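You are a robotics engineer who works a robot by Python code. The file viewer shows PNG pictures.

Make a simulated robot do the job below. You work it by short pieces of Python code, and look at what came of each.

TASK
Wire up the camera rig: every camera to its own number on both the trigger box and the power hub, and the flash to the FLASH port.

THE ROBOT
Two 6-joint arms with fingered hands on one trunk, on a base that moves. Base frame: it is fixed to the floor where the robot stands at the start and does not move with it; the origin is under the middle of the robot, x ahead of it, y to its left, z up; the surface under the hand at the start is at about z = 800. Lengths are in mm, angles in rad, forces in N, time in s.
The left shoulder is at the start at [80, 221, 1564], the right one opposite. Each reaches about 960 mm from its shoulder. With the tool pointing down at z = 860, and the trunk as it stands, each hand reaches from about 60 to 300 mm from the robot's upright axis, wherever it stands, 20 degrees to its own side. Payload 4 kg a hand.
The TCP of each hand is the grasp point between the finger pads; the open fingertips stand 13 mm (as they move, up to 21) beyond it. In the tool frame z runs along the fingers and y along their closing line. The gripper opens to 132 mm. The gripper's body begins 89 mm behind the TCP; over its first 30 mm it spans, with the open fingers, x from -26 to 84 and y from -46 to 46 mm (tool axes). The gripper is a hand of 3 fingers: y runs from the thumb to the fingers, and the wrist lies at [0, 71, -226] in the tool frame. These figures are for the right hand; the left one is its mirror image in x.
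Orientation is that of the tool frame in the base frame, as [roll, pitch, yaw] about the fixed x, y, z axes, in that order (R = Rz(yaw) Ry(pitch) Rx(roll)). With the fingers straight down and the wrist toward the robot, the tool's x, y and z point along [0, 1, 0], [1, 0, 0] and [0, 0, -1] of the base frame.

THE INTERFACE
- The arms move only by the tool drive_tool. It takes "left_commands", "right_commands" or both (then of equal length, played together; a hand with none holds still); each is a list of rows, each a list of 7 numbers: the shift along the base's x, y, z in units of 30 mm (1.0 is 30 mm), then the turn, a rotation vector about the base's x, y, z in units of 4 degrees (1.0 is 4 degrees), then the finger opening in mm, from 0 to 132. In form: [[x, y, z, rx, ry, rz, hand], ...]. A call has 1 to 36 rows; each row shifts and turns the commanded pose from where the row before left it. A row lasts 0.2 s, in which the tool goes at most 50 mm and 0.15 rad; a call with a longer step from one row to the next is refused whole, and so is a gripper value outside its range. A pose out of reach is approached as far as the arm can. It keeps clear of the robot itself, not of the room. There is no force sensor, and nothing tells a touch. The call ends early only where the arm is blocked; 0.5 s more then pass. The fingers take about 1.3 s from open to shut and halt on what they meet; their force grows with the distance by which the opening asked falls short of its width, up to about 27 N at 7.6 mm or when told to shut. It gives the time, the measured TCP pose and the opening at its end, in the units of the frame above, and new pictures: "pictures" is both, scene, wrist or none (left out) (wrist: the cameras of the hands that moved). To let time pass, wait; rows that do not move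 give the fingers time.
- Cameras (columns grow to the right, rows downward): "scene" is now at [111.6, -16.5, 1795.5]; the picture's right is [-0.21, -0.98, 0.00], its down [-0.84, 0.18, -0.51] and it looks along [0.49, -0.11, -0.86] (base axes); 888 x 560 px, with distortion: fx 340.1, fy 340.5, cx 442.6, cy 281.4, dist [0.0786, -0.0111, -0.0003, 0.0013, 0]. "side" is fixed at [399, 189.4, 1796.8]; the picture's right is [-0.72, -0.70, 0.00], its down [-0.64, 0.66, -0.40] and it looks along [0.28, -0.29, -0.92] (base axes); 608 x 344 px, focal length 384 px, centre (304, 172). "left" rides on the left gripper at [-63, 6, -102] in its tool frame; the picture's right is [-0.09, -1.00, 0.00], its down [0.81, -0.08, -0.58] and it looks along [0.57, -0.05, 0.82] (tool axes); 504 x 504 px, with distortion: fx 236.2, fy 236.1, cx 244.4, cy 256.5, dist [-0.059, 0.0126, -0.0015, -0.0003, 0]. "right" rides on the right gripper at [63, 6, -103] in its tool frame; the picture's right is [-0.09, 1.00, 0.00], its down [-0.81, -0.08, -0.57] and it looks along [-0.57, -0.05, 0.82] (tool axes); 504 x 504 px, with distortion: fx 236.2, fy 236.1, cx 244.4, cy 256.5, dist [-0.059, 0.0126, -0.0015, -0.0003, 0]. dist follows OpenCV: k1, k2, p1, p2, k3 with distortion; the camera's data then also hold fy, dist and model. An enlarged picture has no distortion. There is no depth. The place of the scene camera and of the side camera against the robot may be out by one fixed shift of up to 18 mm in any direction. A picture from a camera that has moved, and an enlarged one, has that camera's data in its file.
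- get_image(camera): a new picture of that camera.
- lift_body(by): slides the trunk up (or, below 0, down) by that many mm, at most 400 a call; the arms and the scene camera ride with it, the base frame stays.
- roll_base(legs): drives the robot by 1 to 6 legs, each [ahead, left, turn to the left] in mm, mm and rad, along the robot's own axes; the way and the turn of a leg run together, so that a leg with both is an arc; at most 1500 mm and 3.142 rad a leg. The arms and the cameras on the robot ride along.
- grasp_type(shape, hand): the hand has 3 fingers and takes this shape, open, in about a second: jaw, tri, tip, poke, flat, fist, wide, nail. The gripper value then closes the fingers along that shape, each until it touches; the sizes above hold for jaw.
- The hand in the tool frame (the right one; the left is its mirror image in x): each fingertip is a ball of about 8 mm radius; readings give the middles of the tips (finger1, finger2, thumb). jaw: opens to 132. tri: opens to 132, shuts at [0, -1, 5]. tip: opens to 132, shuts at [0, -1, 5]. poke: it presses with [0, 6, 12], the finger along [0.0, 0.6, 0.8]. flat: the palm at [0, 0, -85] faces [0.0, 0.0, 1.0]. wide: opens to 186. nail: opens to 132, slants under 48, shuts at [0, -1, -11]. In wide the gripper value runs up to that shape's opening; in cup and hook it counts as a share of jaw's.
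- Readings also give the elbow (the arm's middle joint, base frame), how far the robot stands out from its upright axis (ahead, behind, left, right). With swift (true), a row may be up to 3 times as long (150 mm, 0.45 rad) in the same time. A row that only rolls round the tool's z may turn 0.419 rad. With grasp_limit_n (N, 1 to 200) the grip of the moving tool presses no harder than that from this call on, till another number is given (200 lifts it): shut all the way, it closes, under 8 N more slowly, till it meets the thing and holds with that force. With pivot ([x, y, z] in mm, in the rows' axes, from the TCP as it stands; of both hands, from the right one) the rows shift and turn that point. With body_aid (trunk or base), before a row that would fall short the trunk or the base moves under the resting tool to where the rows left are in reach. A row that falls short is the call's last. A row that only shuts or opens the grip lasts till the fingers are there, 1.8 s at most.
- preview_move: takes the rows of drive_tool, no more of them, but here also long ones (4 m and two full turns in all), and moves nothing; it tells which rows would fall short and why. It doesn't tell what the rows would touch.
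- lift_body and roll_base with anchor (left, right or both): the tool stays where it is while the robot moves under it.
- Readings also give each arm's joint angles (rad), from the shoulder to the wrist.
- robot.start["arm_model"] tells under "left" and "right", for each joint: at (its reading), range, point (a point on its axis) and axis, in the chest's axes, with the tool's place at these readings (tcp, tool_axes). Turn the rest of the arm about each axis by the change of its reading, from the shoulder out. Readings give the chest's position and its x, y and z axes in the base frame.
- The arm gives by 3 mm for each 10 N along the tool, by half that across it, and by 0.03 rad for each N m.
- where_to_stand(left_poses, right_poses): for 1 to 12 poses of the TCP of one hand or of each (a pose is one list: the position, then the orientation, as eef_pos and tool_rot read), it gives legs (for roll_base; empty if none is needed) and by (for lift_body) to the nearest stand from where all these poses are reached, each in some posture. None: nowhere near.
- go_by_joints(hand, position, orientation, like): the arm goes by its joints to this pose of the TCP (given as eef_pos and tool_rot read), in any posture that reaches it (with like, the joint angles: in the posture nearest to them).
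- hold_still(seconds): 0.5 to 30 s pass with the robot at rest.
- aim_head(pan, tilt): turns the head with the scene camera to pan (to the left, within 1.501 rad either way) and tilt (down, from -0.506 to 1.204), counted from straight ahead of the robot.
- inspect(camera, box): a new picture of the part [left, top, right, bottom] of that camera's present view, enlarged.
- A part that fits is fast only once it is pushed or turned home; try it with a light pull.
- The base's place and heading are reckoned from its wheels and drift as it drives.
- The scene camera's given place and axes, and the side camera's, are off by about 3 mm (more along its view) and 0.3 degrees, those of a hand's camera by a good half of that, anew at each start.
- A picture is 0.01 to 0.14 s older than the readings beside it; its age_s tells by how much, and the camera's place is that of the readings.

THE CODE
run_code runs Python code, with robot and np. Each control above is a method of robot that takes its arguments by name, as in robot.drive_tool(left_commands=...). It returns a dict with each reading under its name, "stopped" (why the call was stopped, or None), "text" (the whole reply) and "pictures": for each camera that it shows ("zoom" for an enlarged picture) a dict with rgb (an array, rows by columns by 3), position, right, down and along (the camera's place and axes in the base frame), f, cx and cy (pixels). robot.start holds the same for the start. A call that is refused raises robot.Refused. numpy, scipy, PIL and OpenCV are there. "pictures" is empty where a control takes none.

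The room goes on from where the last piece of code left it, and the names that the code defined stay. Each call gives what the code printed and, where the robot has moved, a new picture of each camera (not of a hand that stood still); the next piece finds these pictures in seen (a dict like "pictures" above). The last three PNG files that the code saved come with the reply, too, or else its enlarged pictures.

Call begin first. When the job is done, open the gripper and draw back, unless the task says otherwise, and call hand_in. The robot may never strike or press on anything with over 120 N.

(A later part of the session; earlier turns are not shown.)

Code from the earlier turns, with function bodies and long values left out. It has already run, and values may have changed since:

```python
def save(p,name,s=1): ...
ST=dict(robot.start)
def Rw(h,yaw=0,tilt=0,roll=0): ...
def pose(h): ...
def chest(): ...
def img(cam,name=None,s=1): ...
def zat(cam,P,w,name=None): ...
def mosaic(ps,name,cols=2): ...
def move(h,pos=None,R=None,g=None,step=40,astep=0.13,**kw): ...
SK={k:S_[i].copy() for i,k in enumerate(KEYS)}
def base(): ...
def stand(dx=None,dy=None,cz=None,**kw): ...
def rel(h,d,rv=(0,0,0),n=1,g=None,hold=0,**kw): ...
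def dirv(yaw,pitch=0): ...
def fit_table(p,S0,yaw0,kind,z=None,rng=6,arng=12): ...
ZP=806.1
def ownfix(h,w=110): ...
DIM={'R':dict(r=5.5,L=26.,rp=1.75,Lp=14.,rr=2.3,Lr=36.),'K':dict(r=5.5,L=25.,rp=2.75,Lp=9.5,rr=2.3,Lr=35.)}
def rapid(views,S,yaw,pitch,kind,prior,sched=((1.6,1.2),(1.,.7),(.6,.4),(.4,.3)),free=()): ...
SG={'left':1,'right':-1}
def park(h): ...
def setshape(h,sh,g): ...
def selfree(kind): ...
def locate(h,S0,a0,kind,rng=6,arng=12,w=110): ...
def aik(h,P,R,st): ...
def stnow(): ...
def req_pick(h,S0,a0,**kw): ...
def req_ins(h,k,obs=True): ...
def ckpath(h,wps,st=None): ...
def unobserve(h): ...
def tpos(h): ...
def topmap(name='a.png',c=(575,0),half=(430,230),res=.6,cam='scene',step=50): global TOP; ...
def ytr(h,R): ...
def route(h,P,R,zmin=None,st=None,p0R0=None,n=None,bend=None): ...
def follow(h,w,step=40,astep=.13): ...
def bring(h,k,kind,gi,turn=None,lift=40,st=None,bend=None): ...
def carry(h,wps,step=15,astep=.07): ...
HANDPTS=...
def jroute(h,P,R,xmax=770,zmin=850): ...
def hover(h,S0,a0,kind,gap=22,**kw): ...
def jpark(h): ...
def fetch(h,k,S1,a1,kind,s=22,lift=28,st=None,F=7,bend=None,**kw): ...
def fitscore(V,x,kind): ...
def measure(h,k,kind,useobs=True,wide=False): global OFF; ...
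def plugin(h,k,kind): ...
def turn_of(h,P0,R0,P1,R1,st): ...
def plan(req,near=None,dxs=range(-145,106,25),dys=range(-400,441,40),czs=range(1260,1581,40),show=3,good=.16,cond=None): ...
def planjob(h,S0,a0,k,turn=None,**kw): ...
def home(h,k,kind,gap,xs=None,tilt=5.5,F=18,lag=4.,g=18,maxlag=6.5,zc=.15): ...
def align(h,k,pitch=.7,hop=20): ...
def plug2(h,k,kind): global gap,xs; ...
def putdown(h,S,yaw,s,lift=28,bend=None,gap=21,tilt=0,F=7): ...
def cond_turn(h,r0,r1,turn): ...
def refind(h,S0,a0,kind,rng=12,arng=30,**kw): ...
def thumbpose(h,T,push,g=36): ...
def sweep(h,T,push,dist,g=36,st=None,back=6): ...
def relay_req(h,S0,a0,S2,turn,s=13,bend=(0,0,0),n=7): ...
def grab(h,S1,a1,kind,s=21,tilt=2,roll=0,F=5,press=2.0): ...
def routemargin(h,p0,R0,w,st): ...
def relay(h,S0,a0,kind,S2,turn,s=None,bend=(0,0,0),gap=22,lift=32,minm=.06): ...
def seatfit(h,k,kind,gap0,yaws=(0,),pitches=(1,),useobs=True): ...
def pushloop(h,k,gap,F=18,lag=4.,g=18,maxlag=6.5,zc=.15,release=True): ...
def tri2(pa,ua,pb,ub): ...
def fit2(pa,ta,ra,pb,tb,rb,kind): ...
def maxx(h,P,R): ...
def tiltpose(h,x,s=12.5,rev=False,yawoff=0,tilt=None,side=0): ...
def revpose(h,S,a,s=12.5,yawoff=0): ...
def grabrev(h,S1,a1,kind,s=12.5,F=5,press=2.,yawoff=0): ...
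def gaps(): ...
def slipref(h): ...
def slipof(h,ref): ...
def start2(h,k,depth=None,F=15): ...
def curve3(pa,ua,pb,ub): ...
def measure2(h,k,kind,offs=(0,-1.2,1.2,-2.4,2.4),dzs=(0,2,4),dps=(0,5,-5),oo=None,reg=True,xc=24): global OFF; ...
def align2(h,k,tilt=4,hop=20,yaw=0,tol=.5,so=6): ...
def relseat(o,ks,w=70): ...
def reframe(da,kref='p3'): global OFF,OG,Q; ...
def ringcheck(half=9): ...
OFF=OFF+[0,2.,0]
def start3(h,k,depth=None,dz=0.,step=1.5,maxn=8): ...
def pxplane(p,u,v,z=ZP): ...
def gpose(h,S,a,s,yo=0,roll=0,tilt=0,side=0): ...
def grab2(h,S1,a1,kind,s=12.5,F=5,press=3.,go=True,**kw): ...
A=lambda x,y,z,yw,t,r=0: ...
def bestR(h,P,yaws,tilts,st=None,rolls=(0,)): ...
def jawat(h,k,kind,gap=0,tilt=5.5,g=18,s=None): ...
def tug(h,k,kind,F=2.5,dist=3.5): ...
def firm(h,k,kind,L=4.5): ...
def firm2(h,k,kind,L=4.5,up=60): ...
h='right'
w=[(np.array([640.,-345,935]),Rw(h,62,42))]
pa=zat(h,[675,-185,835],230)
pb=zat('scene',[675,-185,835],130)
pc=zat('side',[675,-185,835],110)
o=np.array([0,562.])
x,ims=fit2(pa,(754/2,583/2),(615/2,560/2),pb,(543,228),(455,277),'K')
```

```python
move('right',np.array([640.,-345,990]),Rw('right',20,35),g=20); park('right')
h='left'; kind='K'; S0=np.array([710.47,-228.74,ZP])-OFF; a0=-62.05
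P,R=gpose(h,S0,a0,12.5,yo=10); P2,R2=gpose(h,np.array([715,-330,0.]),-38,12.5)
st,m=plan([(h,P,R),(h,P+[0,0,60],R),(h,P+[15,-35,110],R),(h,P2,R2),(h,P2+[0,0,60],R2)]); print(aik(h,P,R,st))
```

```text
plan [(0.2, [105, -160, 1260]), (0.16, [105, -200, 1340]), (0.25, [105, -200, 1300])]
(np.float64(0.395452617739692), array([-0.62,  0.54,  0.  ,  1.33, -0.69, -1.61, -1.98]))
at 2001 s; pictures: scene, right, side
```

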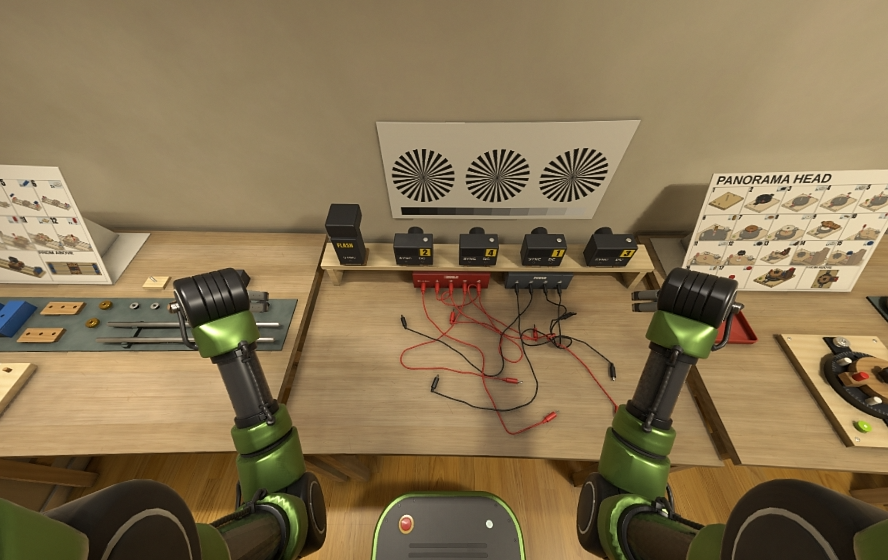

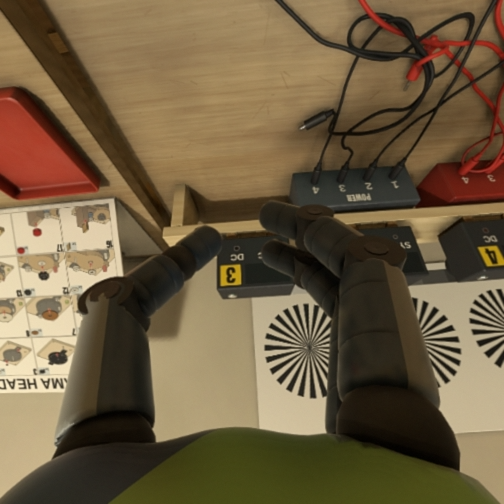

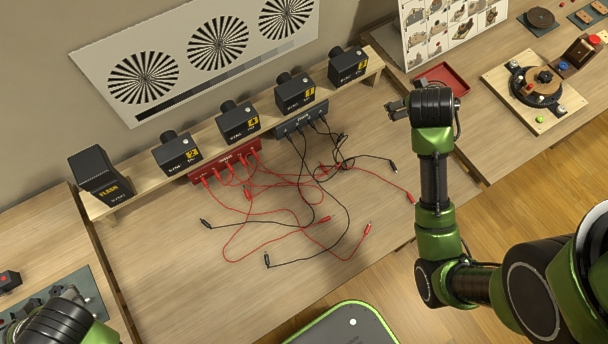

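```python
def hipark(h,dz=130):
    s=SG[h]; b=base(); return move(h,np.array([b[0]+520,b[1]+s*400,max(chest()[0][2]-370,1010)+dz]),Rw(h,0,45))
hipark('right'); stand(100,-200,1340)
setshape(h,'nail',20); d=dirv(a0)*38
w=jroute(h,P+d+[0,0,125],R,zmin=920)+[(P+d*.6+[0,0,42],R)]; print(ckpath(h,w+[(P,R)])); follow(h,w); rel(h,[0,0,0],hold=2)
S1,a1,sc,p,im=locate(h,S0,a0,kind,rng=8); print(S1,a1,sc); mosaic([im,img(h)],'a.png')
```

```text
base [ 104.2  -198.99   -0.  ] chest [ 107.41 -201.2  1342.7 ]
(0.3, array([-0.56,  0.46,  0.  ,  1.23, -0.68, -1.43, -1.91]))
[ 712.59 -227.57  806.1 ] -70.87434381681608 0.6363636363636364
at 2015 s; pictures: scene, right, left, side, a.png
```

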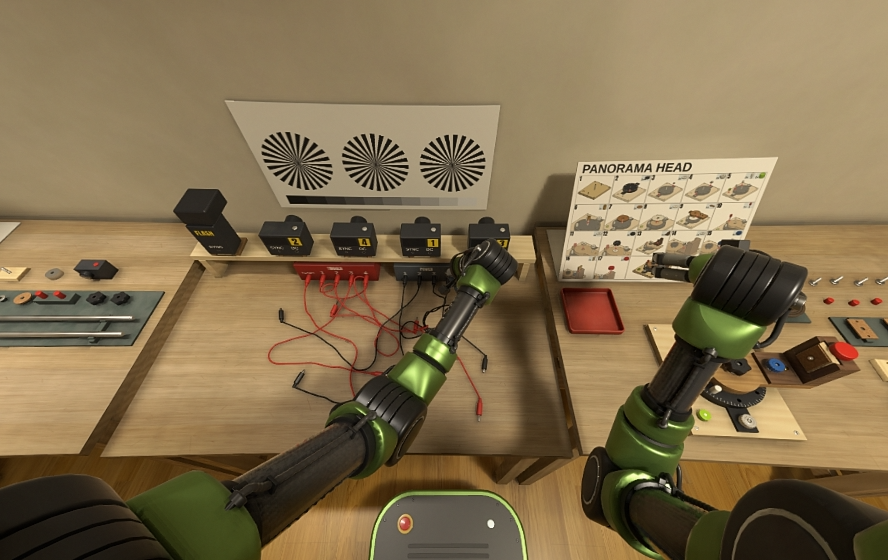

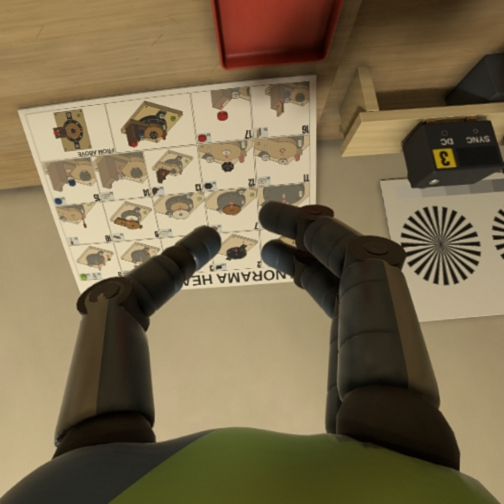

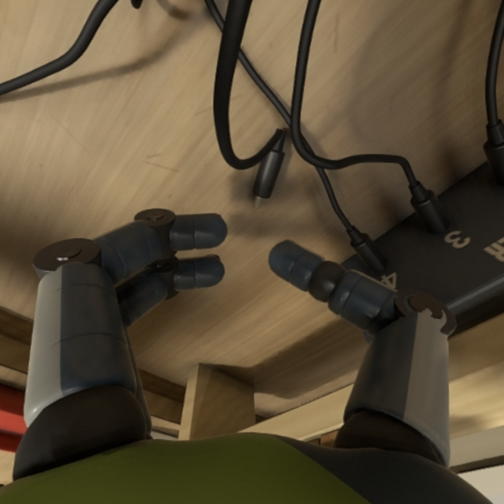

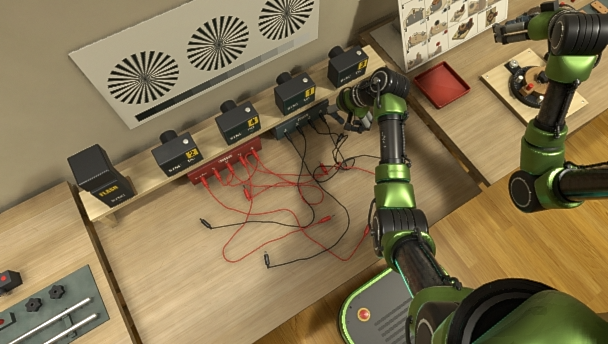

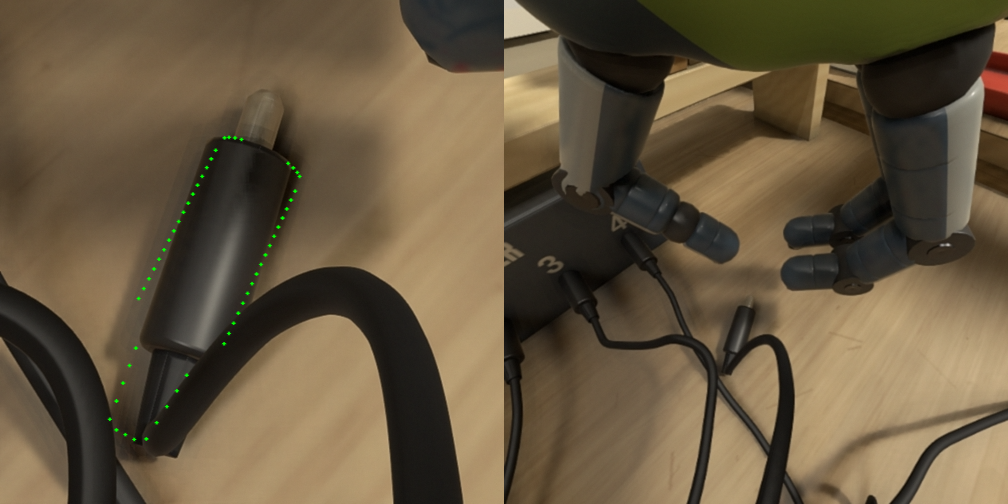

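```python
SELO=None
def locate(h,S0,a0,kind,rng=6,arng=12,w=110):
    p=zat(h,np.array([S0[0],S0[1],ZP])-12*dirv(a0),w)
    if rng>2: S0,a0,sc=fit_table(p,S0,a0,kind,rng=rng,arng=arng)
    x,q,ims=rapid([(p,SELO or selfree(kind))],[S0[0],S0[1],ZP],a0,0,kind,[3,3,.01,6,.01],sched=((2.4,1.8),(1.6,1.2),(1.,.7),(.5,.35)))
    return x[:3],x[3],q,p,ims[0]
def twopx(p,tip,rear,kind):
    T=pxplane(p,*tip); Rr=pxplane(p,*rear); d=(T-Rr)/np.linalg.norm(T-Rr); D=DIM[kind]; print('len',np.linalg.norm(T-Rr))
    return (T+Rr)/2+d*(D['Lr']-D['Lp'])/2,float(np.degrees(np.arctan2(d[1],d[0])))
S1,a1=twopx(p,(263,92),(160,452),kind); print(S1,a1)
SELO=[('body',1,-1.5,-16),('body',-1,-1.5,-16),('front',[-70,-58,-46,-35,35,46,58,70]),('pin',4.5,7),('tip',)]
S1,a1,sc,p,im=locate(h,S1,a1,kind,rng=2); print(S1,a1,sc)
P,R=gpose(h,S1,a1,12,yo=8); rel(h,[0,0,0],g=22); move(h,P+dirv(a1)*16+[0,0,15],R,step=12); move(h,P+[0,0,14],R,step=6); rel(h,[0,0,0],hold=2)
S2,a2,sc,p,im2=locate(h,S1,a1,kind,rng=2); print(S2,a2,sc); mosaic([im,im2,img(h)],'a.png',3)
```

```text
len 45.24115079109061
[ 714.4  -226.49  806.1 ] -60.06076124775106
[ 714.07 -226.87  806.1 ] -62.07858268440335 0.7959183673469388
[ 712.9  -226.86  806.1 ] -62.11738753521914 0.8979591836734694
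at 2019 s; pictures: scene, left, side, a.png
```

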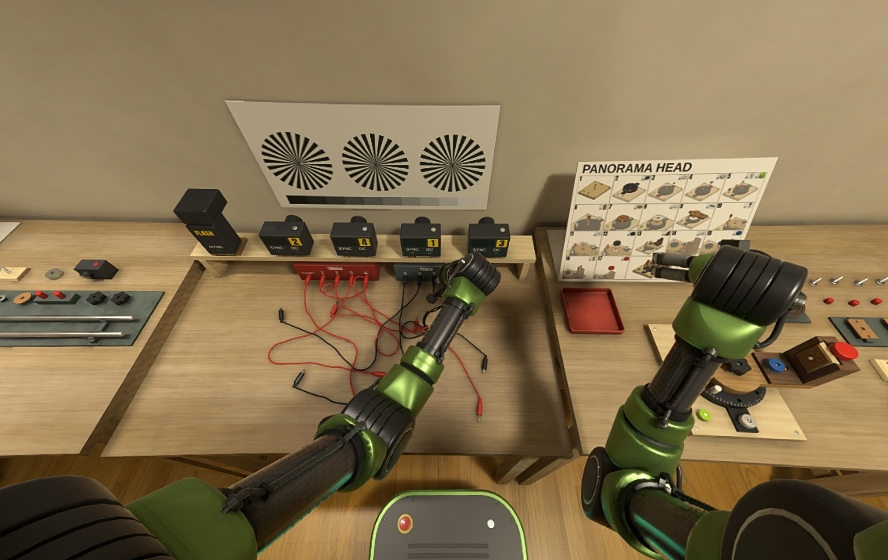

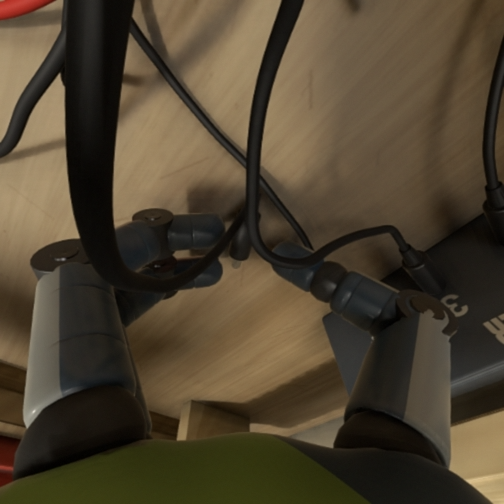

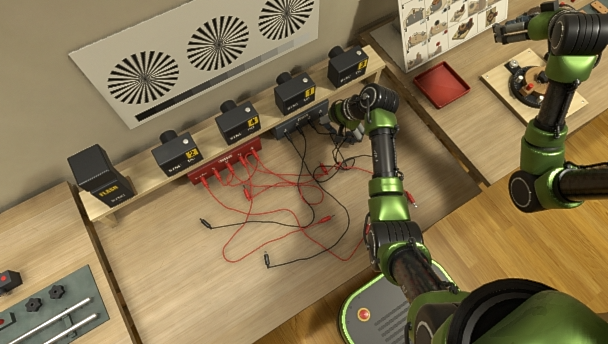

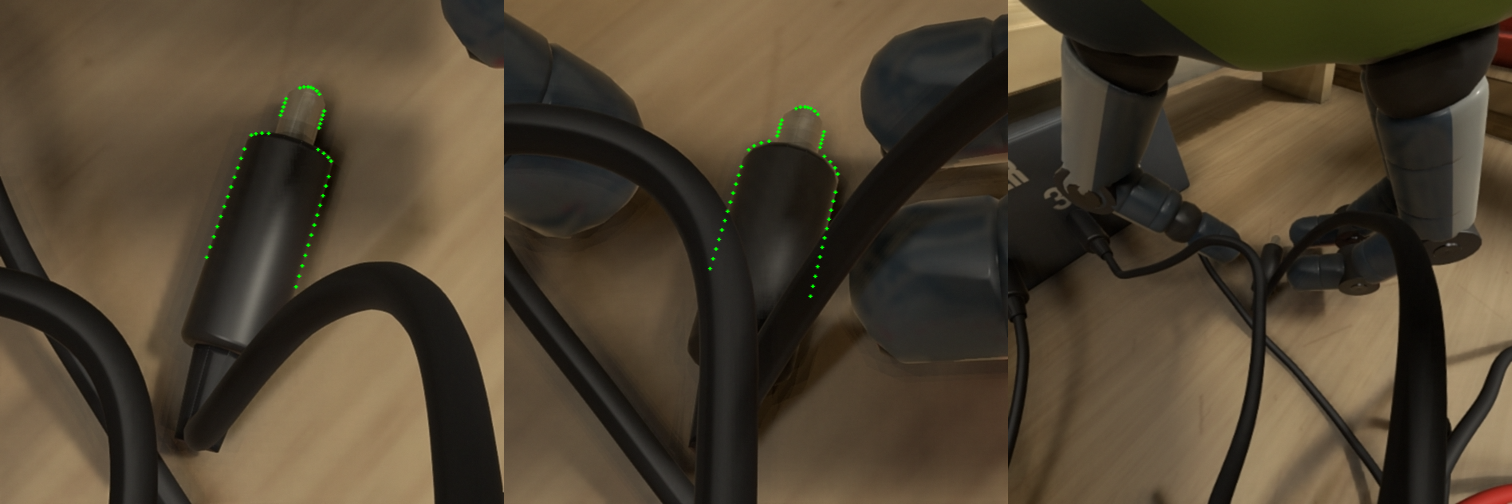

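```python
def blindgrab(h,S,a,s,press=3.,F=5,lift=16,**kw):
    P,R=gpose(h,S,a,s,**kw); d=P-tpos(h); rel(h,d+[0,0,6],n=2,hold=3); d=P-tpos(h)
    rel(h,[d[0]*.7,d[1]*.7,d[2]-press],n=3,hold=3); print('down',pose(h)[0],P); ims=[ownfix(h)]
    rel(h,[0,0,0],g=0,grasp_limit_n=F,hold=1); print('shut',pose(h)[0],ST[h+'_finger_gap'])
    rel(h,[0,0,lift],n=3,hold=2); ims.append(ownfix(h)); print('gap',ST[h+'_finger_gap']); return ims
gi=blindgrab(h,S2,a2,12.5,yo=8,side=1); mosaic(gi+[img(h)],'a.png',3); SELO=None
```

```text
down [ 706.1  -215.53  797.4 ] [ 706.16 -216.45  798.  ]
shut [ 705.58 -217.2   797.6 ] 9.0
gap 8.3
at 2023 s; pictures: scene, left, side, a.png
```

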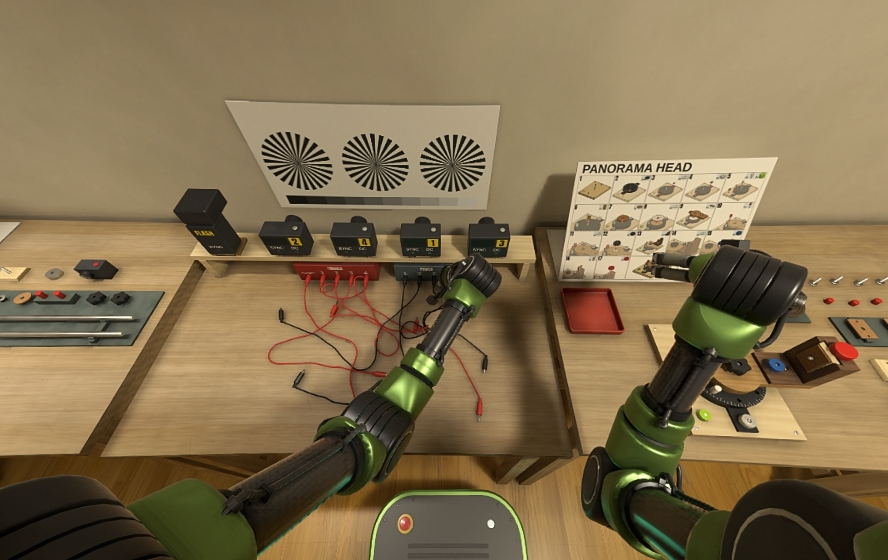

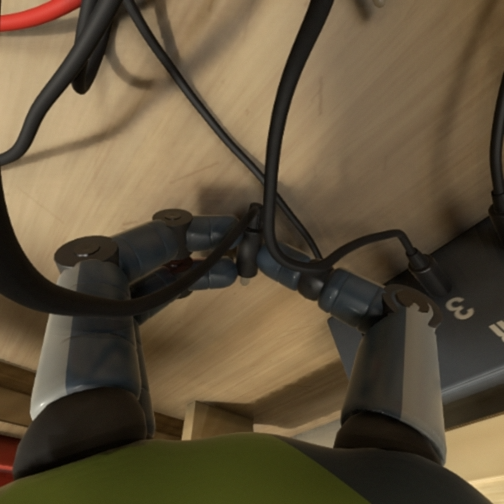

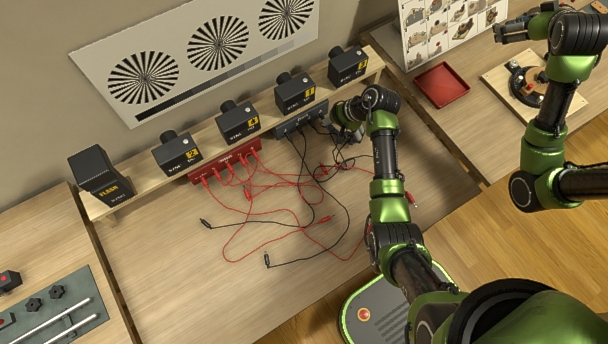

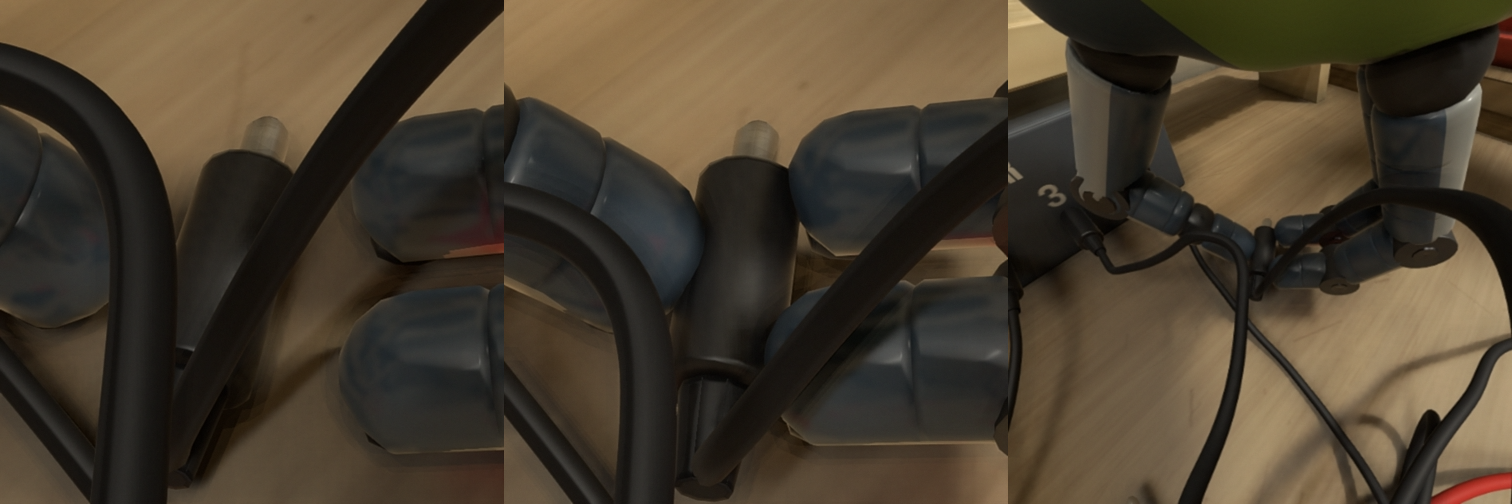

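```python
rel(h,[0,0,0],g=0,grasp_limit_n=6)
w=[A(714,-270,822,-54,0),A(716,-330,826,-50,0),A(722,-362,826,-48,0)]; print(ckpath(h,w))
ok=carry(h,w,step=8); ims=[ownfix(h),img(h)]
if ok:
    ok=carry(h,[A(716,-338,812,-42,0,1.5),A(716,-338,800.5,-42,0,1.5)],step=8); rel(h,[0,0,0],g=21,hold=2); rel(h,[0,0,14],n=2,hold=3); ims.append(img(h))
mosaic(ims,'a.png',3)
```

```text
(0.06, array([-0.72,  0.89,  0.  ,  0.55, -0.71, -1.4 , -1.57]))
carried to [ 722.67 -362.16  826.7 ] 8.0
carried to [ 716.82 -337.23  799.9 ] 8.0
at 2034 s; pictures: scene, left, side, a.png
```

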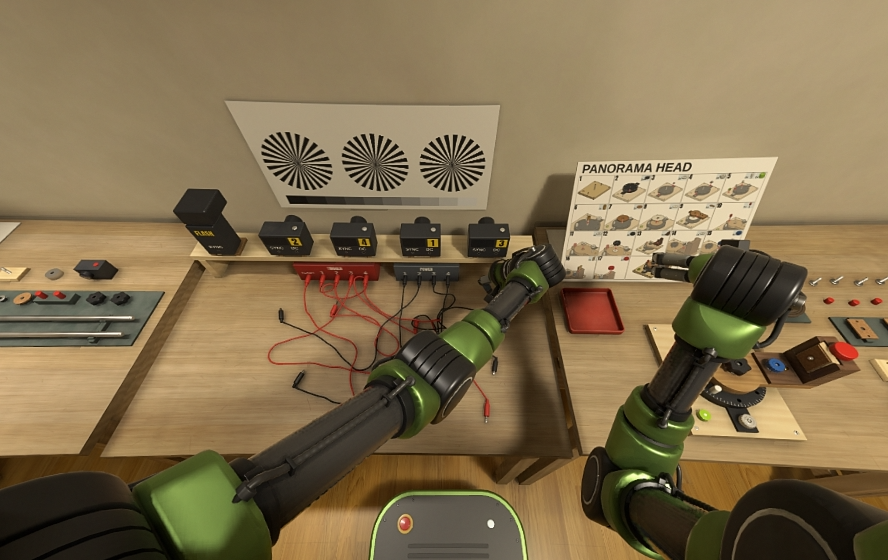

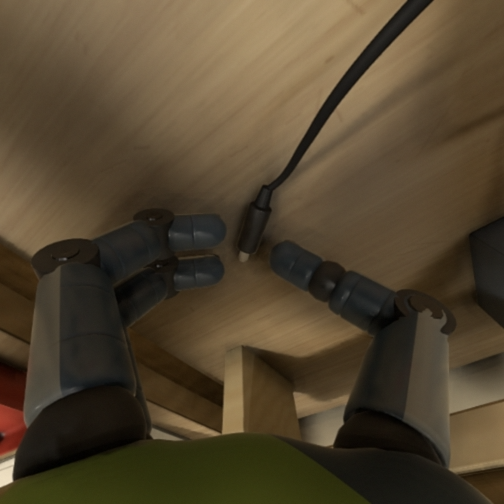

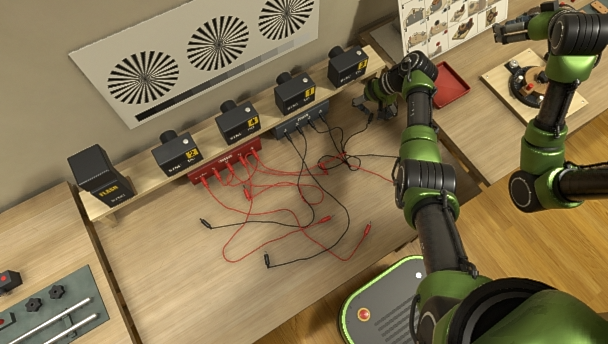

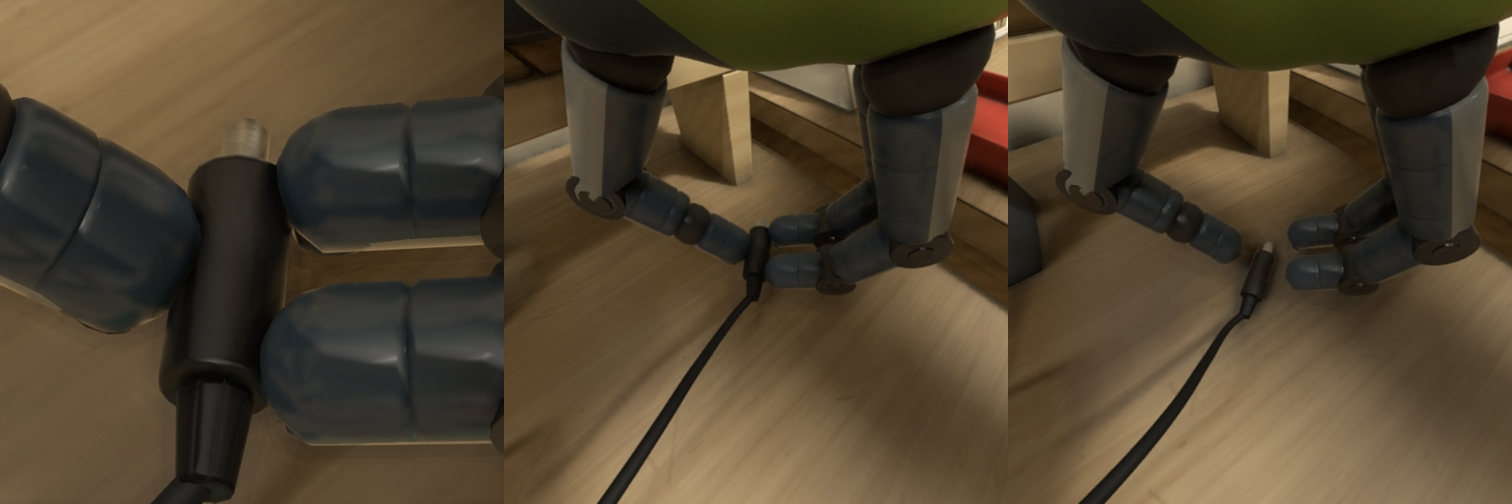

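```python
S1,a1,sc,p,im=locate(h,np.array([724,-347,ZP]),-52,kind); print(S1,a1,sc); SKCa=(S1.copy(),a1)
move(h,np.array([670.,-300,935]),Rw(h,-45,15),step=20)
s=SG[h]; b=base(); follow(h,jroute(h,np.array([b[0]+520,b[1]+s*420,1010]),Rw(h,0,30),zmin=915))
topmap('c.png',c=(610,-220),half=(190,210),res=.27)
h='right';k='c3d'; rp=req_pick(h,S1,a1); ri=req_ins(h,k)
for st in [(100,-200,1340),(100,-120,1400),(100,-120,1460),(100,-60,1460),(100,0,1460),(100,0,1400),(100,60,1420),(60,-60,1460),(100,-60,1520)]:
    print(st,[float(round(aik(*r,st)[0],2)) for r in rp+ri])
```

```text
[ 722.09 -343.32  806.1 ] -52.67916265327685 0.8727272727272727
(100, -200, 1340) [-0.18, -0.35, 0.05, 0.02, -0.11, -0.06, 0.47]
(100, -120, 1400) [0.03, -0.17, 0.21, 0.19, 0.07, 0.1, 0.46]
(100, -120, 1460) [-0.24, 0.03, 0.33, 0.32, 0.19, 0.21, 0.36]
(100, -60, 1460) [-0.22, 0.06, 0.35, 0.37, 0.26, 0.28, 0.31]
(100, 0, 1460) [-0.23, 0.11, 0.35, 0.37, 0.33, 0.35, 0.26]
(100, 0, 1400) [0.11, -0.07, 0.33, 0.31, 0.21, 0.23, 0.43]
(100, 60, 1420) [0.05, 0.06, 0.4, 0.42, 0.33, 0.34, 0.33]
(60, -60, 1460) [-0.39, -0.22, 0.17, 0.2, 0.31, 0.34, 0.27]
(100, -60, 1520) [-0.41, -0.22, 0.2, 0.24, 0.39, 0.4, 0.14]
at 2040 s; pictures: scene, left, side, c.png
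```

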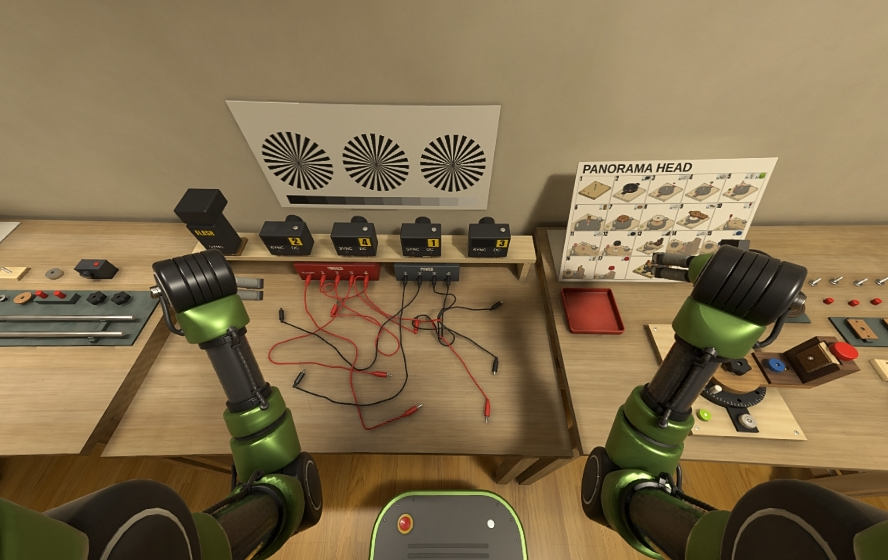

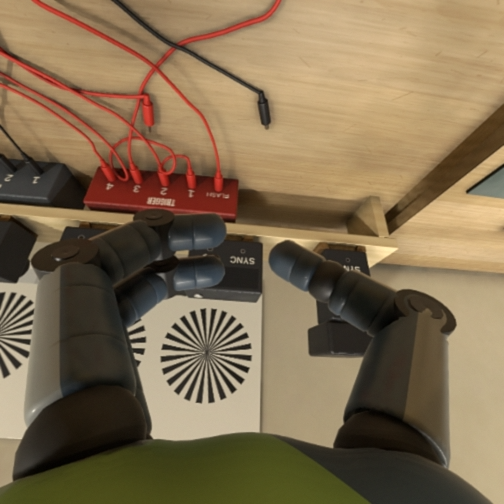

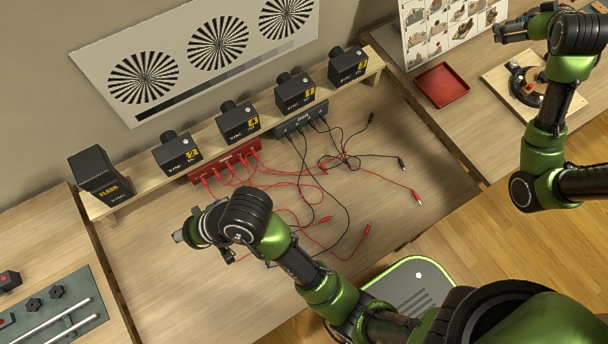

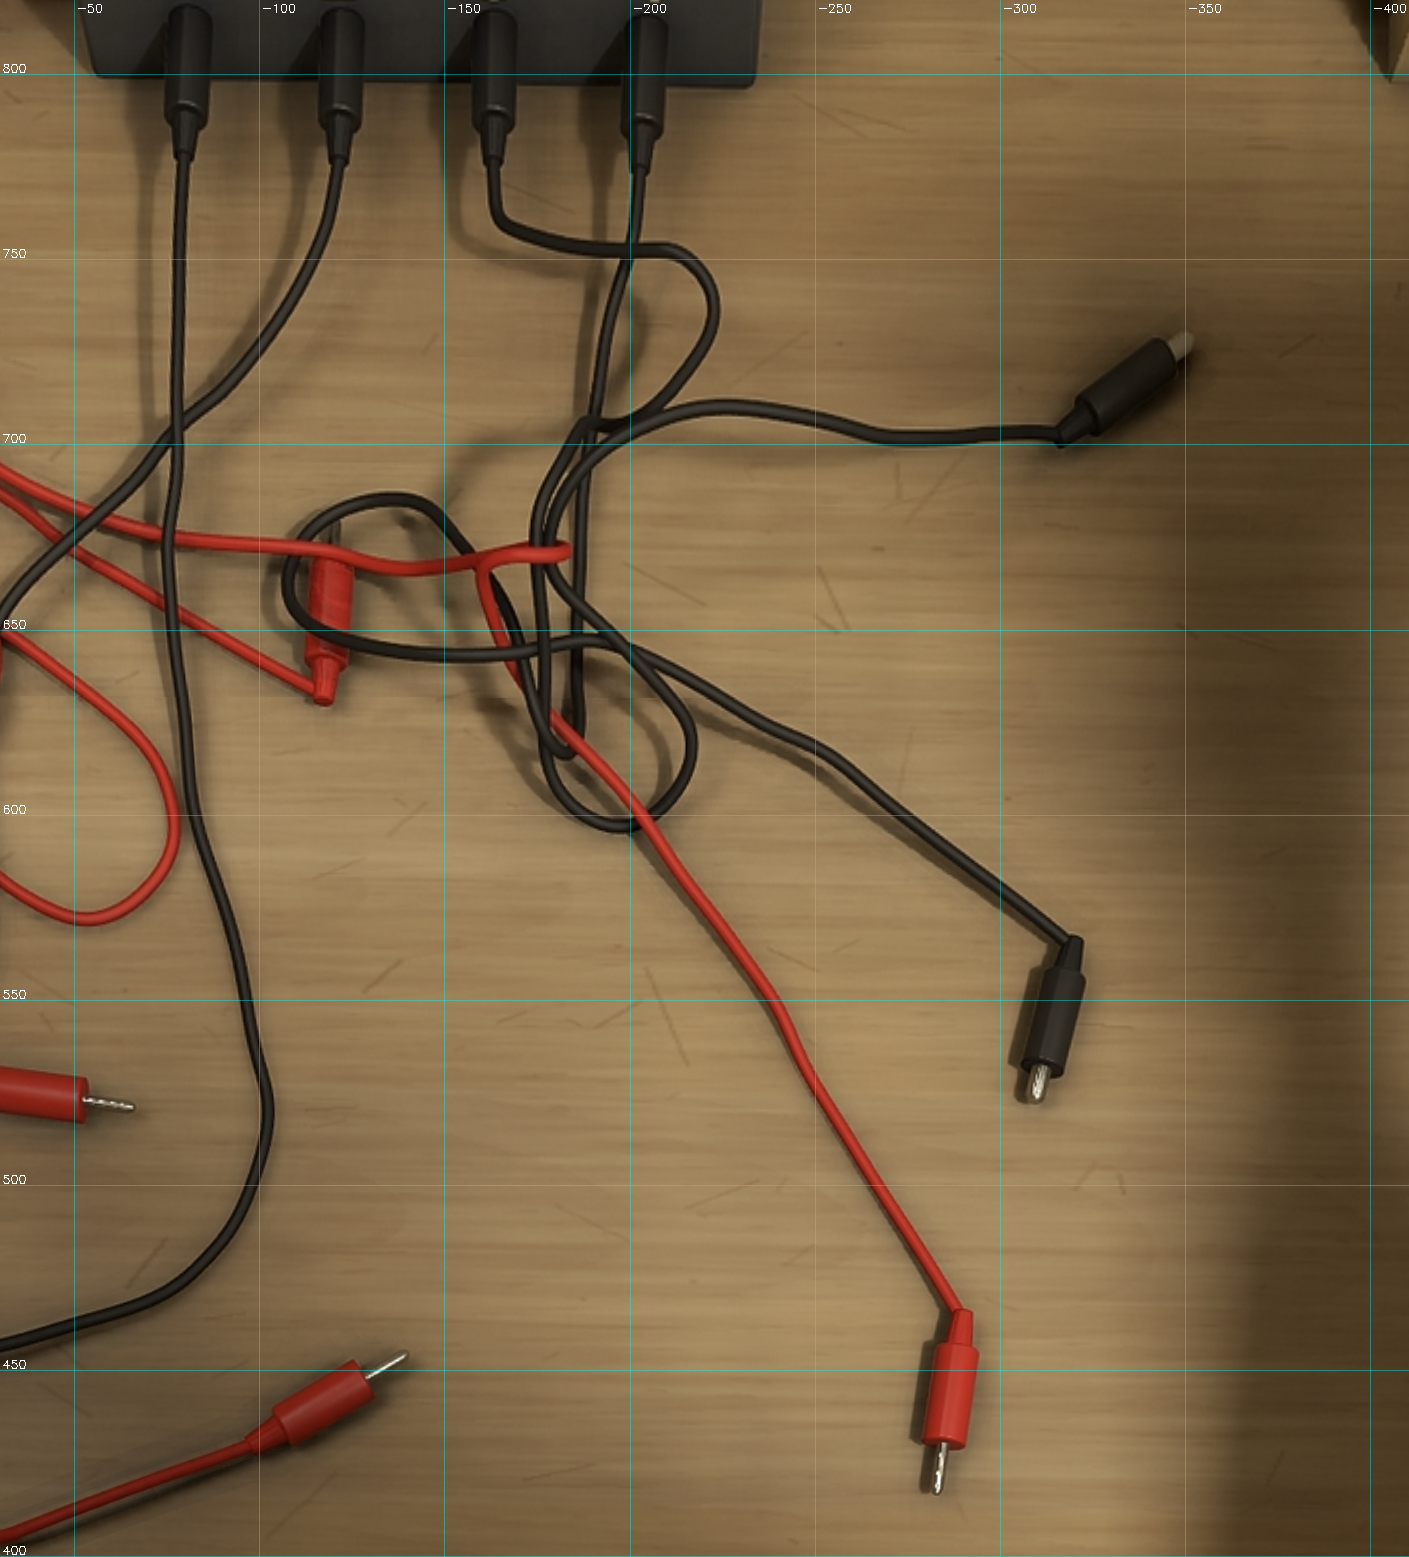

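```python
print(len(HANDPTS)); print(HANDPTS.round().astype(int).tolist())
for yo in (0,10,20,30):
    P,R=gpose(h,S1,a1,20,yo=yo,tilt=1.5); pts=HANDPTS[HANDPTS[:,0]*SG[h]<50]; W=P+pts@R.T; i=W[:,0].argmax(); Wl=W[W[:,2]<1000]
    print(yo,W[i],Wl[Wl[:,0].argmax()],P+R@[0,71,-226])
    st,m=plan([(h,P,R),(h,P+[0,0,40],R)]+ri,show=2)
pa=zat('scene',[800,-305,950],120); pb=zat('side',[800,-305,950],100); mosaic([pa,pb],'a.png',1)
```

```text
9
[[0, 0, 15], [22, 60, -40], [-22, 60, -40], [0, -68, -45], [-84, 0, -110], [84, 0, -110], [0, 71, -226], [0, 45, 0], [0, -40, 0]]
0 [ 771.41 -307.16  837.29] [ 771.41 -307.16  837.29] [ 767.73 -276.19 1022.3 ]
plan [(0.09, [105, 120, 1380]), (0.06, [105, 40, 1420])]
10 [ 766.96 -296.8   837.29] [ 766.96 -296.8   837.29] [ 757.96 -266.94 1022.3 ]
plan [(0.15, [105, 120, 1380]), (0.13, [105, 40, 1420])]
20 [ 760.78 -287.37  837.29] [ 760.78 -287.37  837.29] [ 746.72 -259.52 1022.3 ]
plan [(0.16, [105, 0, 1420]), (0.16, [80, 40, 1380])]
30 [ 753.05 -279.15  837.29] [ 753.05 -279.15  837.29] [ 734.38 -254.17 1022.3 ]
plan [(0.19, [105, -40, 1420]), (0.16, [80, -40, 1420])]
at 2040 s; pictures: a.png
```

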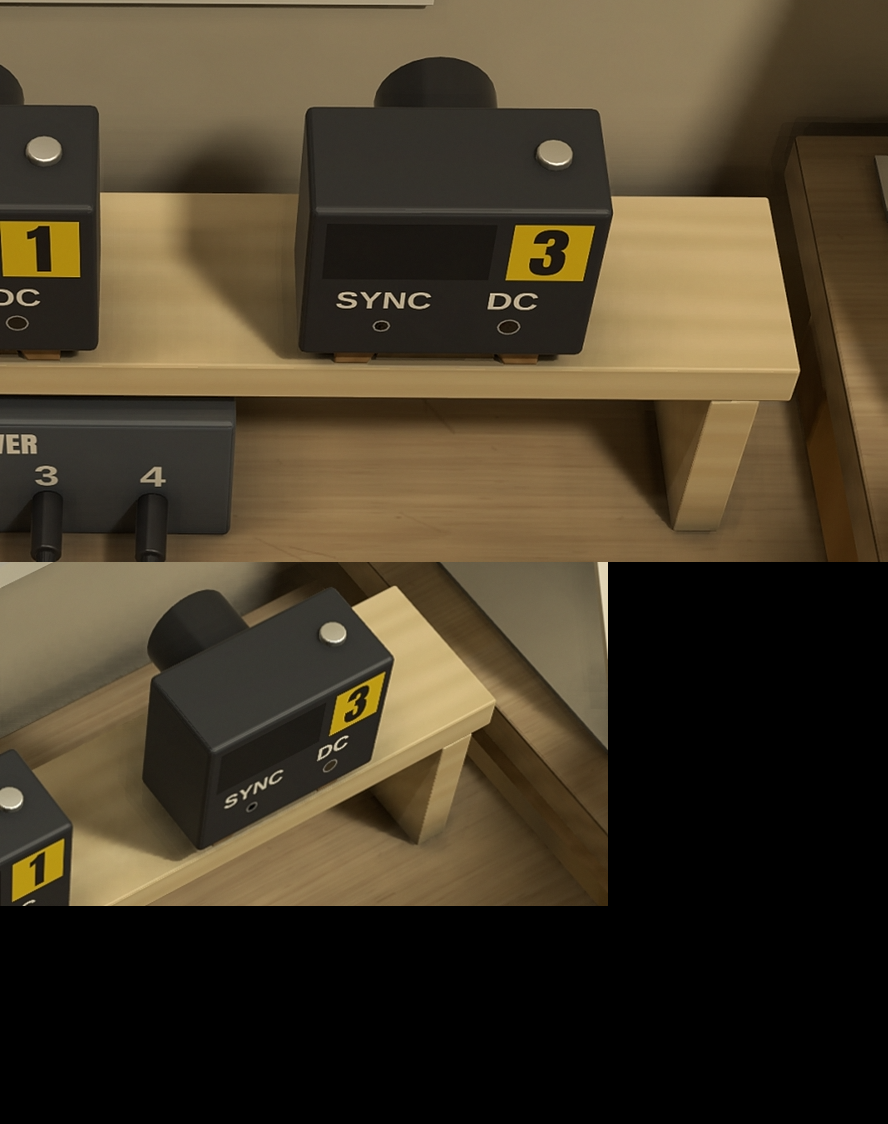

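```python
print(tri2(pa,(312,208),pb,(212,750-562)),tri2(pa,(610,210),pb,(392,657-562)),tri2(pa,(798,372),pb,(494,703-562)),tri2(pa,(381,326),pb,(252,807-562)),tri2(pa,(553,152),pb,(333,632-562)),SK['c3s'],OFF)
pa=zat('scene',[800,378,980],130); pb=zat('side',[800,378,980],140); mosaic([pa,pb],'a.png',1)
```

```text
(array([ 805.97, -255.23,  972.45]), np.float64(9.712556660693394)) (array([ 806.42, -355.  ,  970.76]), np.float64(9.448080829822432)) (array([ 811.26, -438.77,  879.34]), np.float64(9.156907511453412)) (array([ 804.91, -283.25,  912.8 ]), np.float64(9.901794005689501)) (array([ 829.67, -337.92,  974.75]), np.float64(9.006321907582095)) [ 794.9  -280.9   926.94] [-0.34  1.85  0.  ]
at 2040 s; pictures: a.png
```

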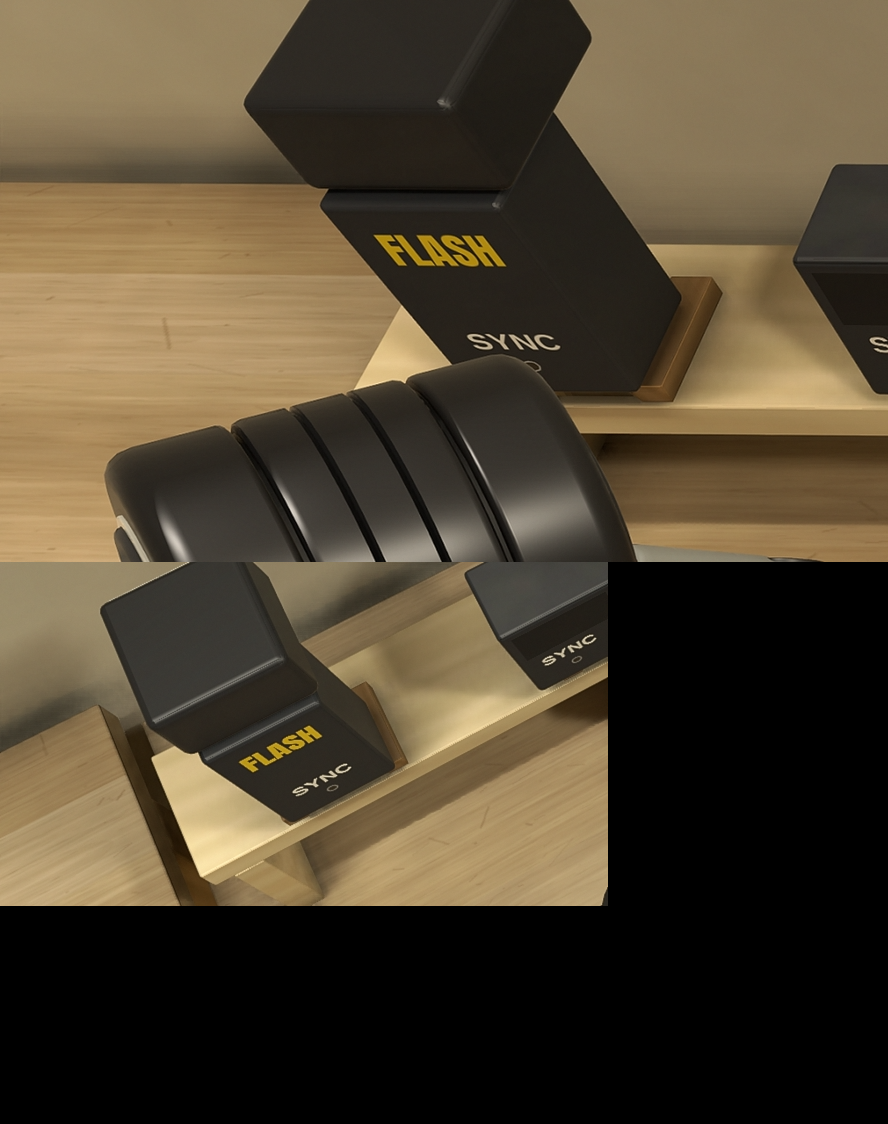

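```python
def hover2(h,S0,a0,kind,s,gap=22,zmin=915,up=120,rng=7,**kw):
    P,R=gpose(h,S0,a0,s,**kw); w=jroute(h,P+[-15,0,up],R,zmin=zmin)+[(P+[0,0,38],R)]; m,q=ckpath(h,w+[(P,R)]); print('path',m,q)
    if m<0.0: raise Exception('path not in reach')
    setshape(h,'nail',gap); follow(h,w); rel(h,[0,0,0],hold=2)
    S1,a1,sc,p,im=locate(h,S0,a0,kind,rng=rng); print('found',S1,round(a1,1),round(sc,2),'edges',fitscore([(p,SELO or selfree(kind))],np.r_[S1,a1,0],kind)); mosaic([im,img(h)],'a.png')
    return S1,a1,im
stand(100,0,1420); park('left')
P,R=gpose(h,S1,a1,20,yo=20,tilt=1.5,roll=3); print([round(float(aik(h,P+[-15*(z>50),0,z],R,stnow())[0]),2) for z in (0,38,80,120)])
S1,a1,im=hover2(h,S1,a1,kind,20,gap=25,up=80,yo=20,tilt=1.5,roll=3)
```

```text
base [102.38  -2.47  -0.  ] chest [ 101.25   -0.79 1417.4 ]
[0.25, 0.17, 0.05, -0.04]
path 0.02 [ 0.08  0.55  0.    0.87 -0.6  -1.72 -1.07]
found [ 722.69 -346.48  806.1 ] -53.3 0.91 edges [0.94]
at 2053 s; pictures: scene, right, left, side, a.png
```

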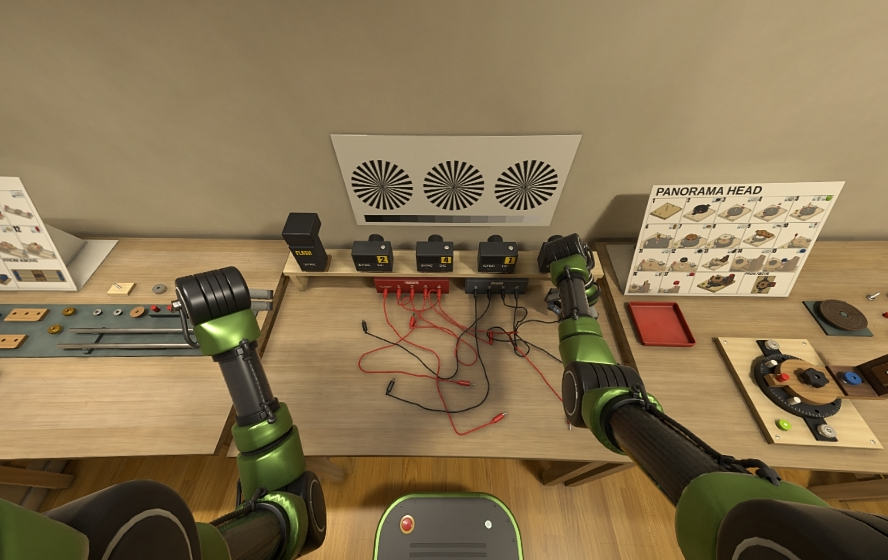

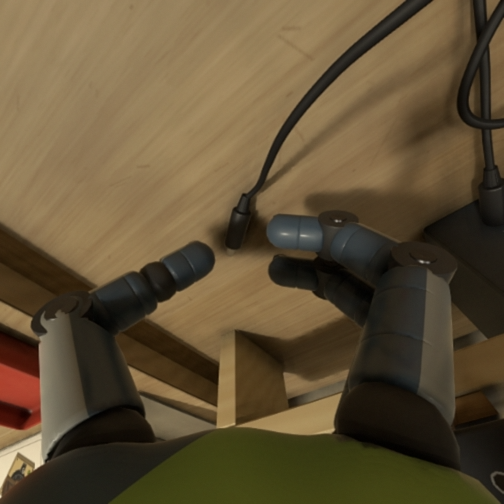

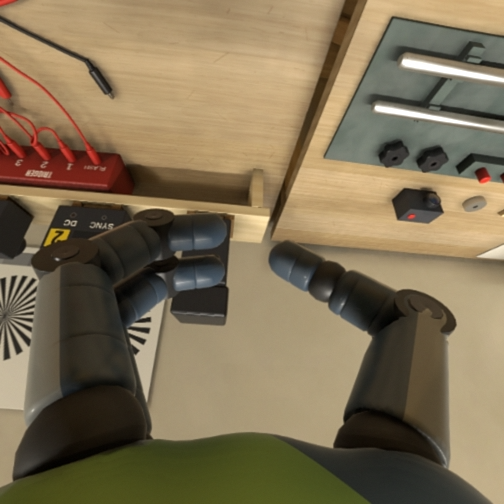

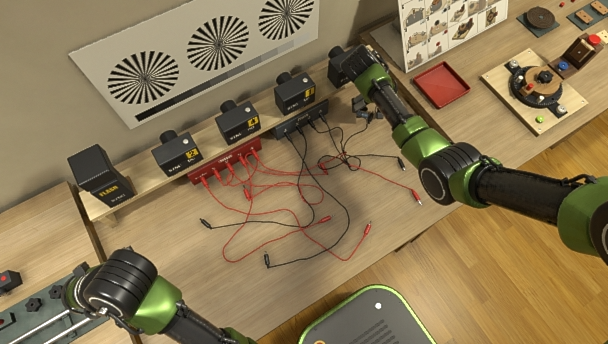

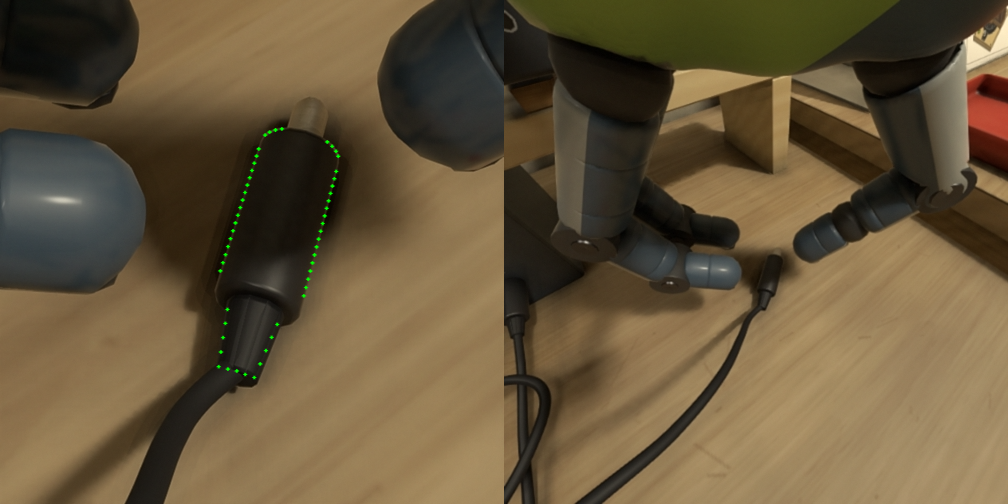

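```python
gi=grab2(h,S1,a1,kind,s=20,yo=18,tilt=1.5,roll=2,press=3.2); mosaic(gi,'a.png',3)
```

```text
grab [ 720.56 -345.92  806.1 ] -52.7 0.89 [ -0.6    0.66 -12.44]
grab [ 722.05 -347.11  806.1 ] -52.6 0.96 [-0.63 -0.83 -7.24]
down [ 710.6  -328.97  797.5 ]
shut [ 710.91 -329.41  797.5 ] 6.0
gap 5.2
at 2060 s; pictures: scene, right, side, a.png
```

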